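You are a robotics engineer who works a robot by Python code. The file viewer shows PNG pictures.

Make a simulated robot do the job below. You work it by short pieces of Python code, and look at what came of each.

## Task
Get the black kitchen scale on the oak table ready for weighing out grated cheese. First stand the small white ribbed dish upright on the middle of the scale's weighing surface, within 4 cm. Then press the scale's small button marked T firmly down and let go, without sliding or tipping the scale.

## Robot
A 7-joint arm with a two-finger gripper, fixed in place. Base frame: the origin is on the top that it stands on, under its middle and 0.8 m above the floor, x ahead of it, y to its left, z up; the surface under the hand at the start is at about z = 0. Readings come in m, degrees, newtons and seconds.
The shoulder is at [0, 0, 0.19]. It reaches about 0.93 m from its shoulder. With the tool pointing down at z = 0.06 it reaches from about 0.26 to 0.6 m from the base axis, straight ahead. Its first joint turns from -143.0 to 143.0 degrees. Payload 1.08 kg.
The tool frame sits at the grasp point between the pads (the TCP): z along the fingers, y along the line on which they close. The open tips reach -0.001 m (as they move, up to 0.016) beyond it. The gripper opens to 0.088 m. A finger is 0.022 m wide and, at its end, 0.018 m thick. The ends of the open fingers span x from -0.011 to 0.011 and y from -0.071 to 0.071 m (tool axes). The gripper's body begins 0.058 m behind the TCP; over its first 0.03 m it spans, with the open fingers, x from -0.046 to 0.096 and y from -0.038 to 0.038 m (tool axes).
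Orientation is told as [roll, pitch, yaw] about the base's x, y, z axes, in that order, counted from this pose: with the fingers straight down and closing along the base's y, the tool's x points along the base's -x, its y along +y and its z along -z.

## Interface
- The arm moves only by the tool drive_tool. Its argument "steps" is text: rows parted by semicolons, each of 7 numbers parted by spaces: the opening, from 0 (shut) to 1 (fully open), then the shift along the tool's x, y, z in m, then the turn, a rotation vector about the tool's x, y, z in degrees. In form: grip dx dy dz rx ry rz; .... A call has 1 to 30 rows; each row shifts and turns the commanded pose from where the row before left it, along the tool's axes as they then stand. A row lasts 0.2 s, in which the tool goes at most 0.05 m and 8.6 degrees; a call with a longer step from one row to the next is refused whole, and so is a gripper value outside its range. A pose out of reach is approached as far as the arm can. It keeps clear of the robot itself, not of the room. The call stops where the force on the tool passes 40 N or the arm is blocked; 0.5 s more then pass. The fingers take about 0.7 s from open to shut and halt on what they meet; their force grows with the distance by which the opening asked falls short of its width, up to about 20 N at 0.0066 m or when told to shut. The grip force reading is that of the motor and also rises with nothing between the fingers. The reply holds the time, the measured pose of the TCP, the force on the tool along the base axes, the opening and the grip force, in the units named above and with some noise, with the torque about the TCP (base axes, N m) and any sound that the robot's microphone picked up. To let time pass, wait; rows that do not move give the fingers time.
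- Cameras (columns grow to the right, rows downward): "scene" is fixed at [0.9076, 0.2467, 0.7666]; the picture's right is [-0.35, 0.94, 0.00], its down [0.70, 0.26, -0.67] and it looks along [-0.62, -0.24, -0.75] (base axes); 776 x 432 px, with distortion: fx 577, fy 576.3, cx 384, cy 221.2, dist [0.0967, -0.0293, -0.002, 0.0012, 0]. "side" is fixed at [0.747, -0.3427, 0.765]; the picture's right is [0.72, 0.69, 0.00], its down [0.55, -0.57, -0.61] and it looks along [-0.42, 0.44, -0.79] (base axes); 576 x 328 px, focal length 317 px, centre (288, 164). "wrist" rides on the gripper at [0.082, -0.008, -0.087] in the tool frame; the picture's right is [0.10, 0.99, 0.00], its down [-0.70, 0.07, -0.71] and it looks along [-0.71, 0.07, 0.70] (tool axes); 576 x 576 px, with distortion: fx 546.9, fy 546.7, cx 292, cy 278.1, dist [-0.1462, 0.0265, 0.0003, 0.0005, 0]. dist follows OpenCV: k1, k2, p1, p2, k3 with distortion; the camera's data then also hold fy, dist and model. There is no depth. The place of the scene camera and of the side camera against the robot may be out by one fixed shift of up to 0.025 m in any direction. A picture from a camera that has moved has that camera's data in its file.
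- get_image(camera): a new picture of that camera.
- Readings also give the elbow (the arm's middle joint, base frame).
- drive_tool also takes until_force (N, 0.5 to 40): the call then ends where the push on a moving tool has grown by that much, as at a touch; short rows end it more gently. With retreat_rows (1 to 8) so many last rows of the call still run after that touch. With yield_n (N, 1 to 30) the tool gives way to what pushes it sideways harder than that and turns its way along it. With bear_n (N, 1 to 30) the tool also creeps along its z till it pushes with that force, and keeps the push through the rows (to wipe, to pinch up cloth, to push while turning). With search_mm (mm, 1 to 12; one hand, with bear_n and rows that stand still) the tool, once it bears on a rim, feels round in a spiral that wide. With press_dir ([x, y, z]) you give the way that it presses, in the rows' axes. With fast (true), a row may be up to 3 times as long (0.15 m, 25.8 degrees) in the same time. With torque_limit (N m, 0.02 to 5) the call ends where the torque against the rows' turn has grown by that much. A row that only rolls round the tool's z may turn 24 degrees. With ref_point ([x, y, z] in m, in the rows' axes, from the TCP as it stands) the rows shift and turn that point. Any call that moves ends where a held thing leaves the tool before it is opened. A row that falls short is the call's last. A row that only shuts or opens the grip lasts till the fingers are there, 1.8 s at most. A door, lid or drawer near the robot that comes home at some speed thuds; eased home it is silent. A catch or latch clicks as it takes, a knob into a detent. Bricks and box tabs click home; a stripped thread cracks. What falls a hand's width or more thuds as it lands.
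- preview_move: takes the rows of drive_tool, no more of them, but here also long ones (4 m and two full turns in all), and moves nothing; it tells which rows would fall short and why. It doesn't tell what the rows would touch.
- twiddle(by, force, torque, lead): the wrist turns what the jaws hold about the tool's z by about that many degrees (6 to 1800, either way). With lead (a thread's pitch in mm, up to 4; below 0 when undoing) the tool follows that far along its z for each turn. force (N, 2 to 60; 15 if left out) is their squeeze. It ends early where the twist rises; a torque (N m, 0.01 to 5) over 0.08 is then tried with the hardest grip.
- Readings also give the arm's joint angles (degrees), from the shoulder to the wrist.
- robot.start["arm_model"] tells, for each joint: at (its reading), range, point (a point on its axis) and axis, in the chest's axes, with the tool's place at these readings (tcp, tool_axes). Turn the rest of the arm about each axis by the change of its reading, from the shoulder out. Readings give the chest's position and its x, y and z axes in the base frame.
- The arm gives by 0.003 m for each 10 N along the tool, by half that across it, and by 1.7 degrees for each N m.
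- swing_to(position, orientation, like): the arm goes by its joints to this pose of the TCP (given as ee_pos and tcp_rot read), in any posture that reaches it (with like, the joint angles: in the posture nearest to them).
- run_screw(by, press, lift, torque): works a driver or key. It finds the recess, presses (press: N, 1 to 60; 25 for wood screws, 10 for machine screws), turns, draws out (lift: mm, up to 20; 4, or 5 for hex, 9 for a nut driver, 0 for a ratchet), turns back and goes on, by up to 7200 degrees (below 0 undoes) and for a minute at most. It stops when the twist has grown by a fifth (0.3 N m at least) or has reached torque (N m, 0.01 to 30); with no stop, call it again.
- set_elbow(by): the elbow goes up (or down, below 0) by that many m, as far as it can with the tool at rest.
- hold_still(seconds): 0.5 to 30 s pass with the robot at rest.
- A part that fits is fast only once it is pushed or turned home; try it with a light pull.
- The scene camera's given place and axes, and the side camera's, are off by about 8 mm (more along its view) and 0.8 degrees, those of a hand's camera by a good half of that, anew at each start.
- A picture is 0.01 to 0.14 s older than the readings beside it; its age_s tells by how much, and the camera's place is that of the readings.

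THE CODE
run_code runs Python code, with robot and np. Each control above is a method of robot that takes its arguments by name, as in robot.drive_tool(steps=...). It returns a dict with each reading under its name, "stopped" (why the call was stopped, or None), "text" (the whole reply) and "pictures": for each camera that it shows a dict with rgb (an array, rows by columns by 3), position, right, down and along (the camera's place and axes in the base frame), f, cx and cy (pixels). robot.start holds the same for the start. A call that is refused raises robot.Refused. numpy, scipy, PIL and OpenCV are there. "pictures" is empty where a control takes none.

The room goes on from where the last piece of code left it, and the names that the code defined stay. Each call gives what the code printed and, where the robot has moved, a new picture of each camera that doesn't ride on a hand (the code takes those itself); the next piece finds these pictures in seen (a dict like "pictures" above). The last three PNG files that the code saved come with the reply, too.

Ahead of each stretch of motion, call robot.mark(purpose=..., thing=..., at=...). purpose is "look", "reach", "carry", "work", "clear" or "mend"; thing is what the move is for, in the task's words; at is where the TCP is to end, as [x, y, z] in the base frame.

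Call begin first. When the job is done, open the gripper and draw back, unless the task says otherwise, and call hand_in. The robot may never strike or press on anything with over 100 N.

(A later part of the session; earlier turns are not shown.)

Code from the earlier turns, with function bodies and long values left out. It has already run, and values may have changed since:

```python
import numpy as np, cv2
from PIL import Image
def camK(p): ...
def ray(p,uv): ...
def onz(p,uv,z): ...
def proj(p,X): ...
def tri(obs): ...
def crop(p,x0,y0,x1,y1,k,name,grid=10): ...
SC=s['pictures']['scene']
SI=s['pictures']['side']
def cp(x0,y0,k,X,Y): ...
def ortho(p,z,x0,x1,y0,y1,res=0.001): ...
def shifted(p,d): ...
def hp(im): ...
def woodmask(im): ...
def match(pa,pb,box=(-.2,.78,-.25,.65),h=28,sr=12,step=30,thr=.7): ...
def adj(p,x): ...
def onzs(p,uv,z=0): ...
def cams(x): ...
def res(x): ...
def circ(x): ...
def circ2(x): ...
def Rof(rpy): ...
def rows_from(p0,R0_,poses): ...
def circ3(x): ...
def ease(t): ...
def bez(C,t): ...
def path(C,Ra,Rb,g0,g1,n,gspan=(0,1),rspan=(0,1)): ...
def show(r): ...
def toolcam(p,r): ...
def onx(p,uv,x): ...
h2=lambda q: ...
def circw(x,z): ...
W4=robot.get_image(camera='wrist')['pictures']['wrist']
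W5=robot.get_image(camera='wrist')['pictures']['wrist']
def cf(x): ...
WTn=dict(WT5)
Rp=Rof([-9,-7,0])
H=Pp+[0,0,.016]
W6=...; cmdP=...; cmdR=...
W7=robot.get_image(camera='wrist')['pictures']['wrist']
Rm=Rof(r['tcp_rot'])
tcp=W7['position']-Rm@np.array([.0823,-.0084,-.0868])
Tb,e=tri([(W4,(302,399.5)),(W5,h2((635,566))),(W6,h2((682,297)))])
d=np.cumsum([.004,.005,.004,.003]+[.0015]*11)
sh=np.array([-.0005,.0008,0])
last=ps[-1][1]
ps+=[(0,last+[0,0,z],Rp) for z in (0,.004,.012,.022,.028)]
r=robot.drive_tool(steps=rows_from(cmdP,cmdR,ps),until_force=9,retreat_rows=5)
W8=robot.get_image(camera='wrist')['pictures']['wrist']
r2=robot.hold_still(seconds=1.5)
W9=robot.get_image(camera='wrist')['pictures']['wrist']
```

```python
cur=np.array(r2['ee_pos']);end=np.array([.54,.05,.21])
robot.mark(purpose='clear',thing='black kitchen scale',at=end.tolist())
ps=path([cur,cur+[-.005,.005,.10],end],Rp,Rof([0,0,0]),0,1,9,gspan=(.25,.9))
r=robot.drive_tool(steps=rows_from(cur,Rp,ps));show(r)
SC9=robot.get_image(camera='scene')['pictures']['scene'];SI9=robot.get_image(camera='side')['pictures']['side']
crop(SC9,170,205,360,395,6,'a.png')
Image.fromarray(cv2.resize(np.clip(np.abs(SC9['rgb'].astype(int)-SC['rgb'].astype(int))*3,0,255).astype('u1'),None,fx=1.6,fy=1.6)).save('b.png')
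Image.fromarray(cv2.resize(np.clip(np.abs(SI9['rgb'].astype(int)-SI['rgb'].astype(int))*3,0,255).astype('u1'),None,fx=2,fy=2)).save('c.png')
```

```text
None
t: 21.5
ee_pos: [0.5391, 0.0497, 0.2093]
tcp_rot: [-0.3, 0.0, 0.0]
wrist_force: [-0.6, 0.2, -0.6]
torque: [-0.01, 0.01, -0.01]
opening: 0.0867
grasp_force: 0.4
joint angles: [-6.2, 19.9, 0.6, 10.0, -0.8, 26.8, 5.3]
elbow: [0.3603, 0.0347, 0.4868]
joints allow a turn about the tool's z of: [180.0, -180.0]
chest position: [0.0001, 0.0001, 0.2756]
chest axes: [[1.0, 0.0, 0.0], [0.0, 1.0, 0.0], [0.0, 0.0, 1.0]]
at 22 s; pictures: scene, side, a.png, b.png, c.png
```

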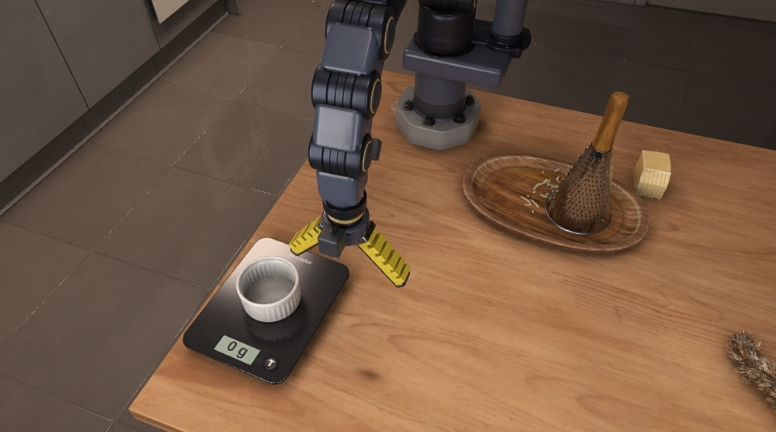

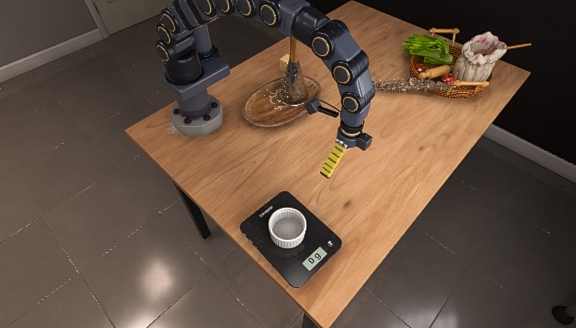

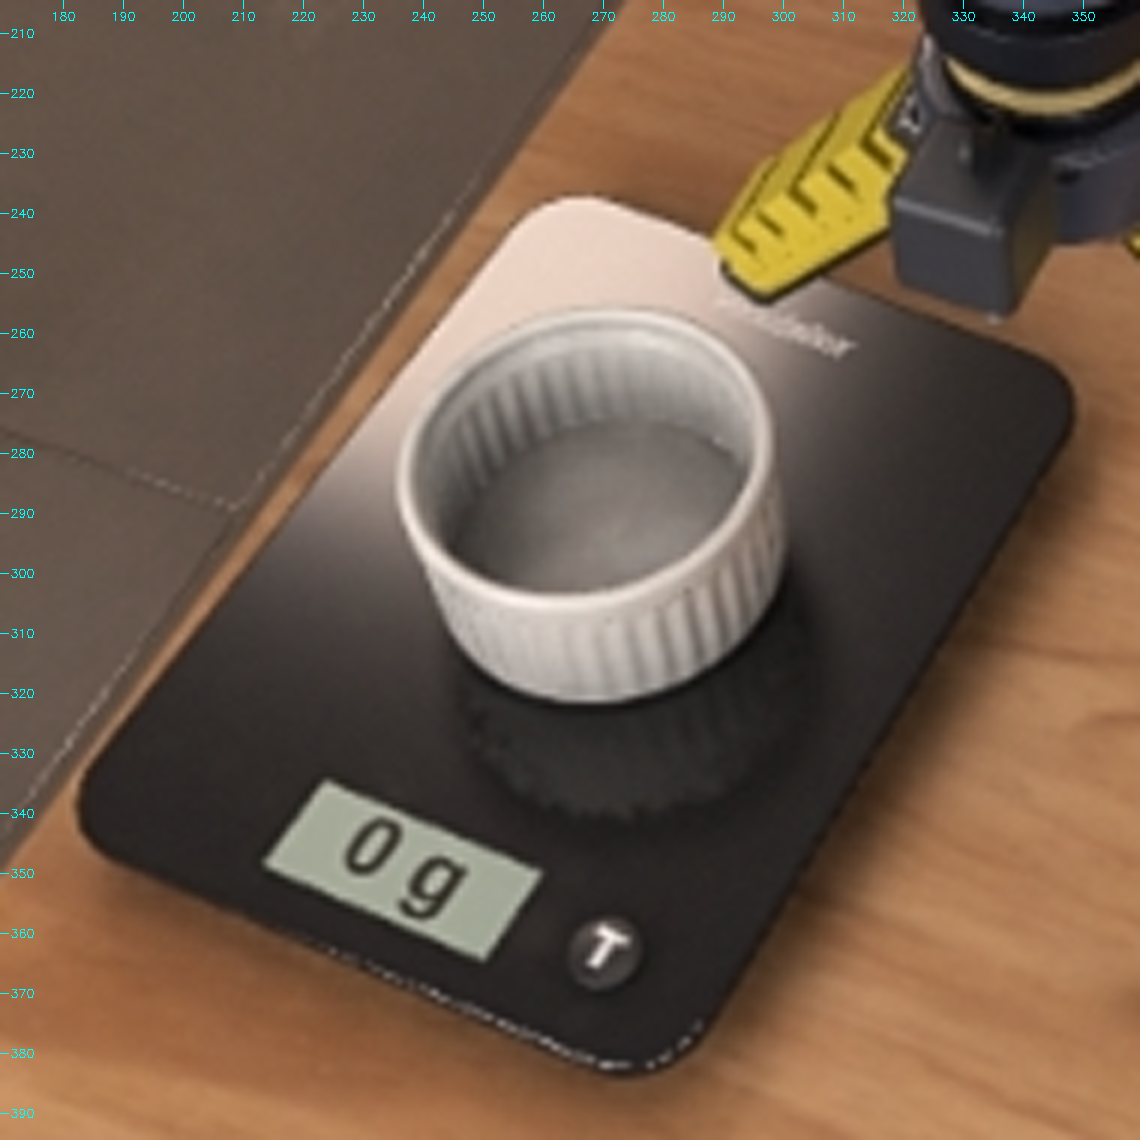

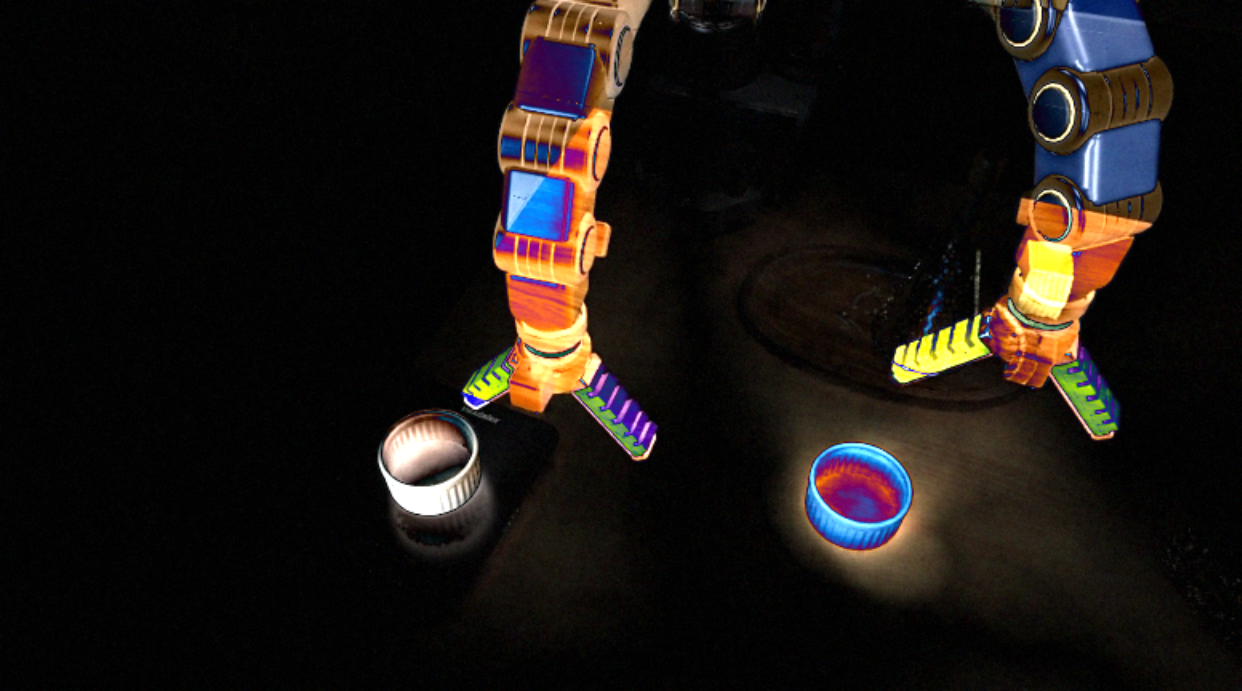

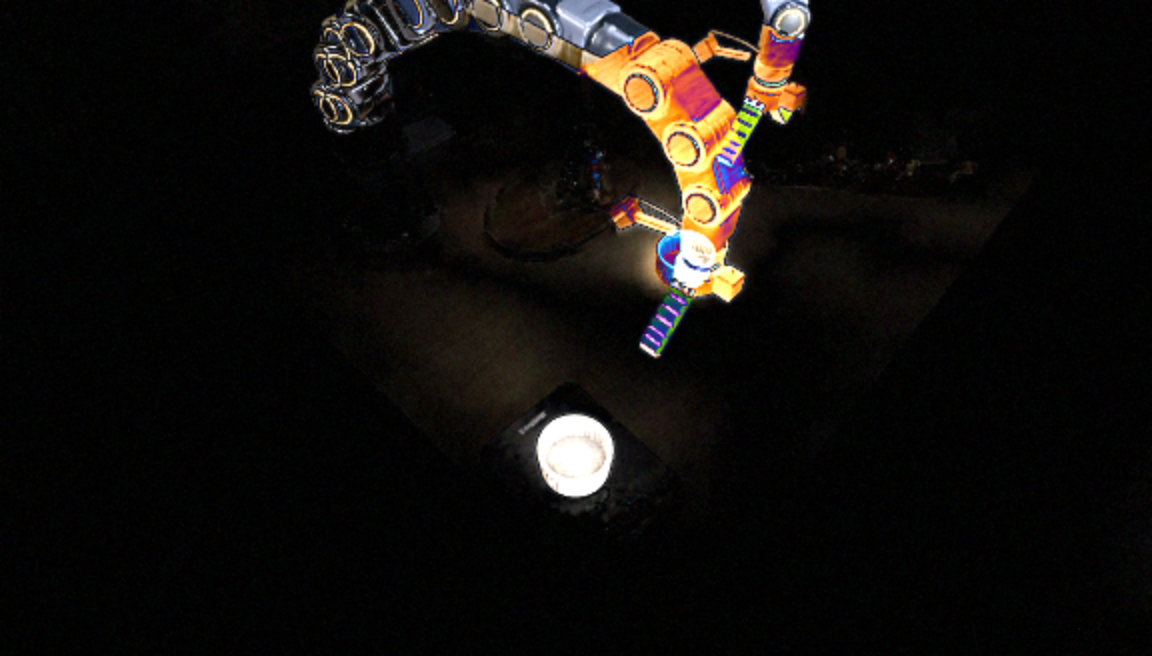

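Request:
hand_in()

```text
Handed in.
```

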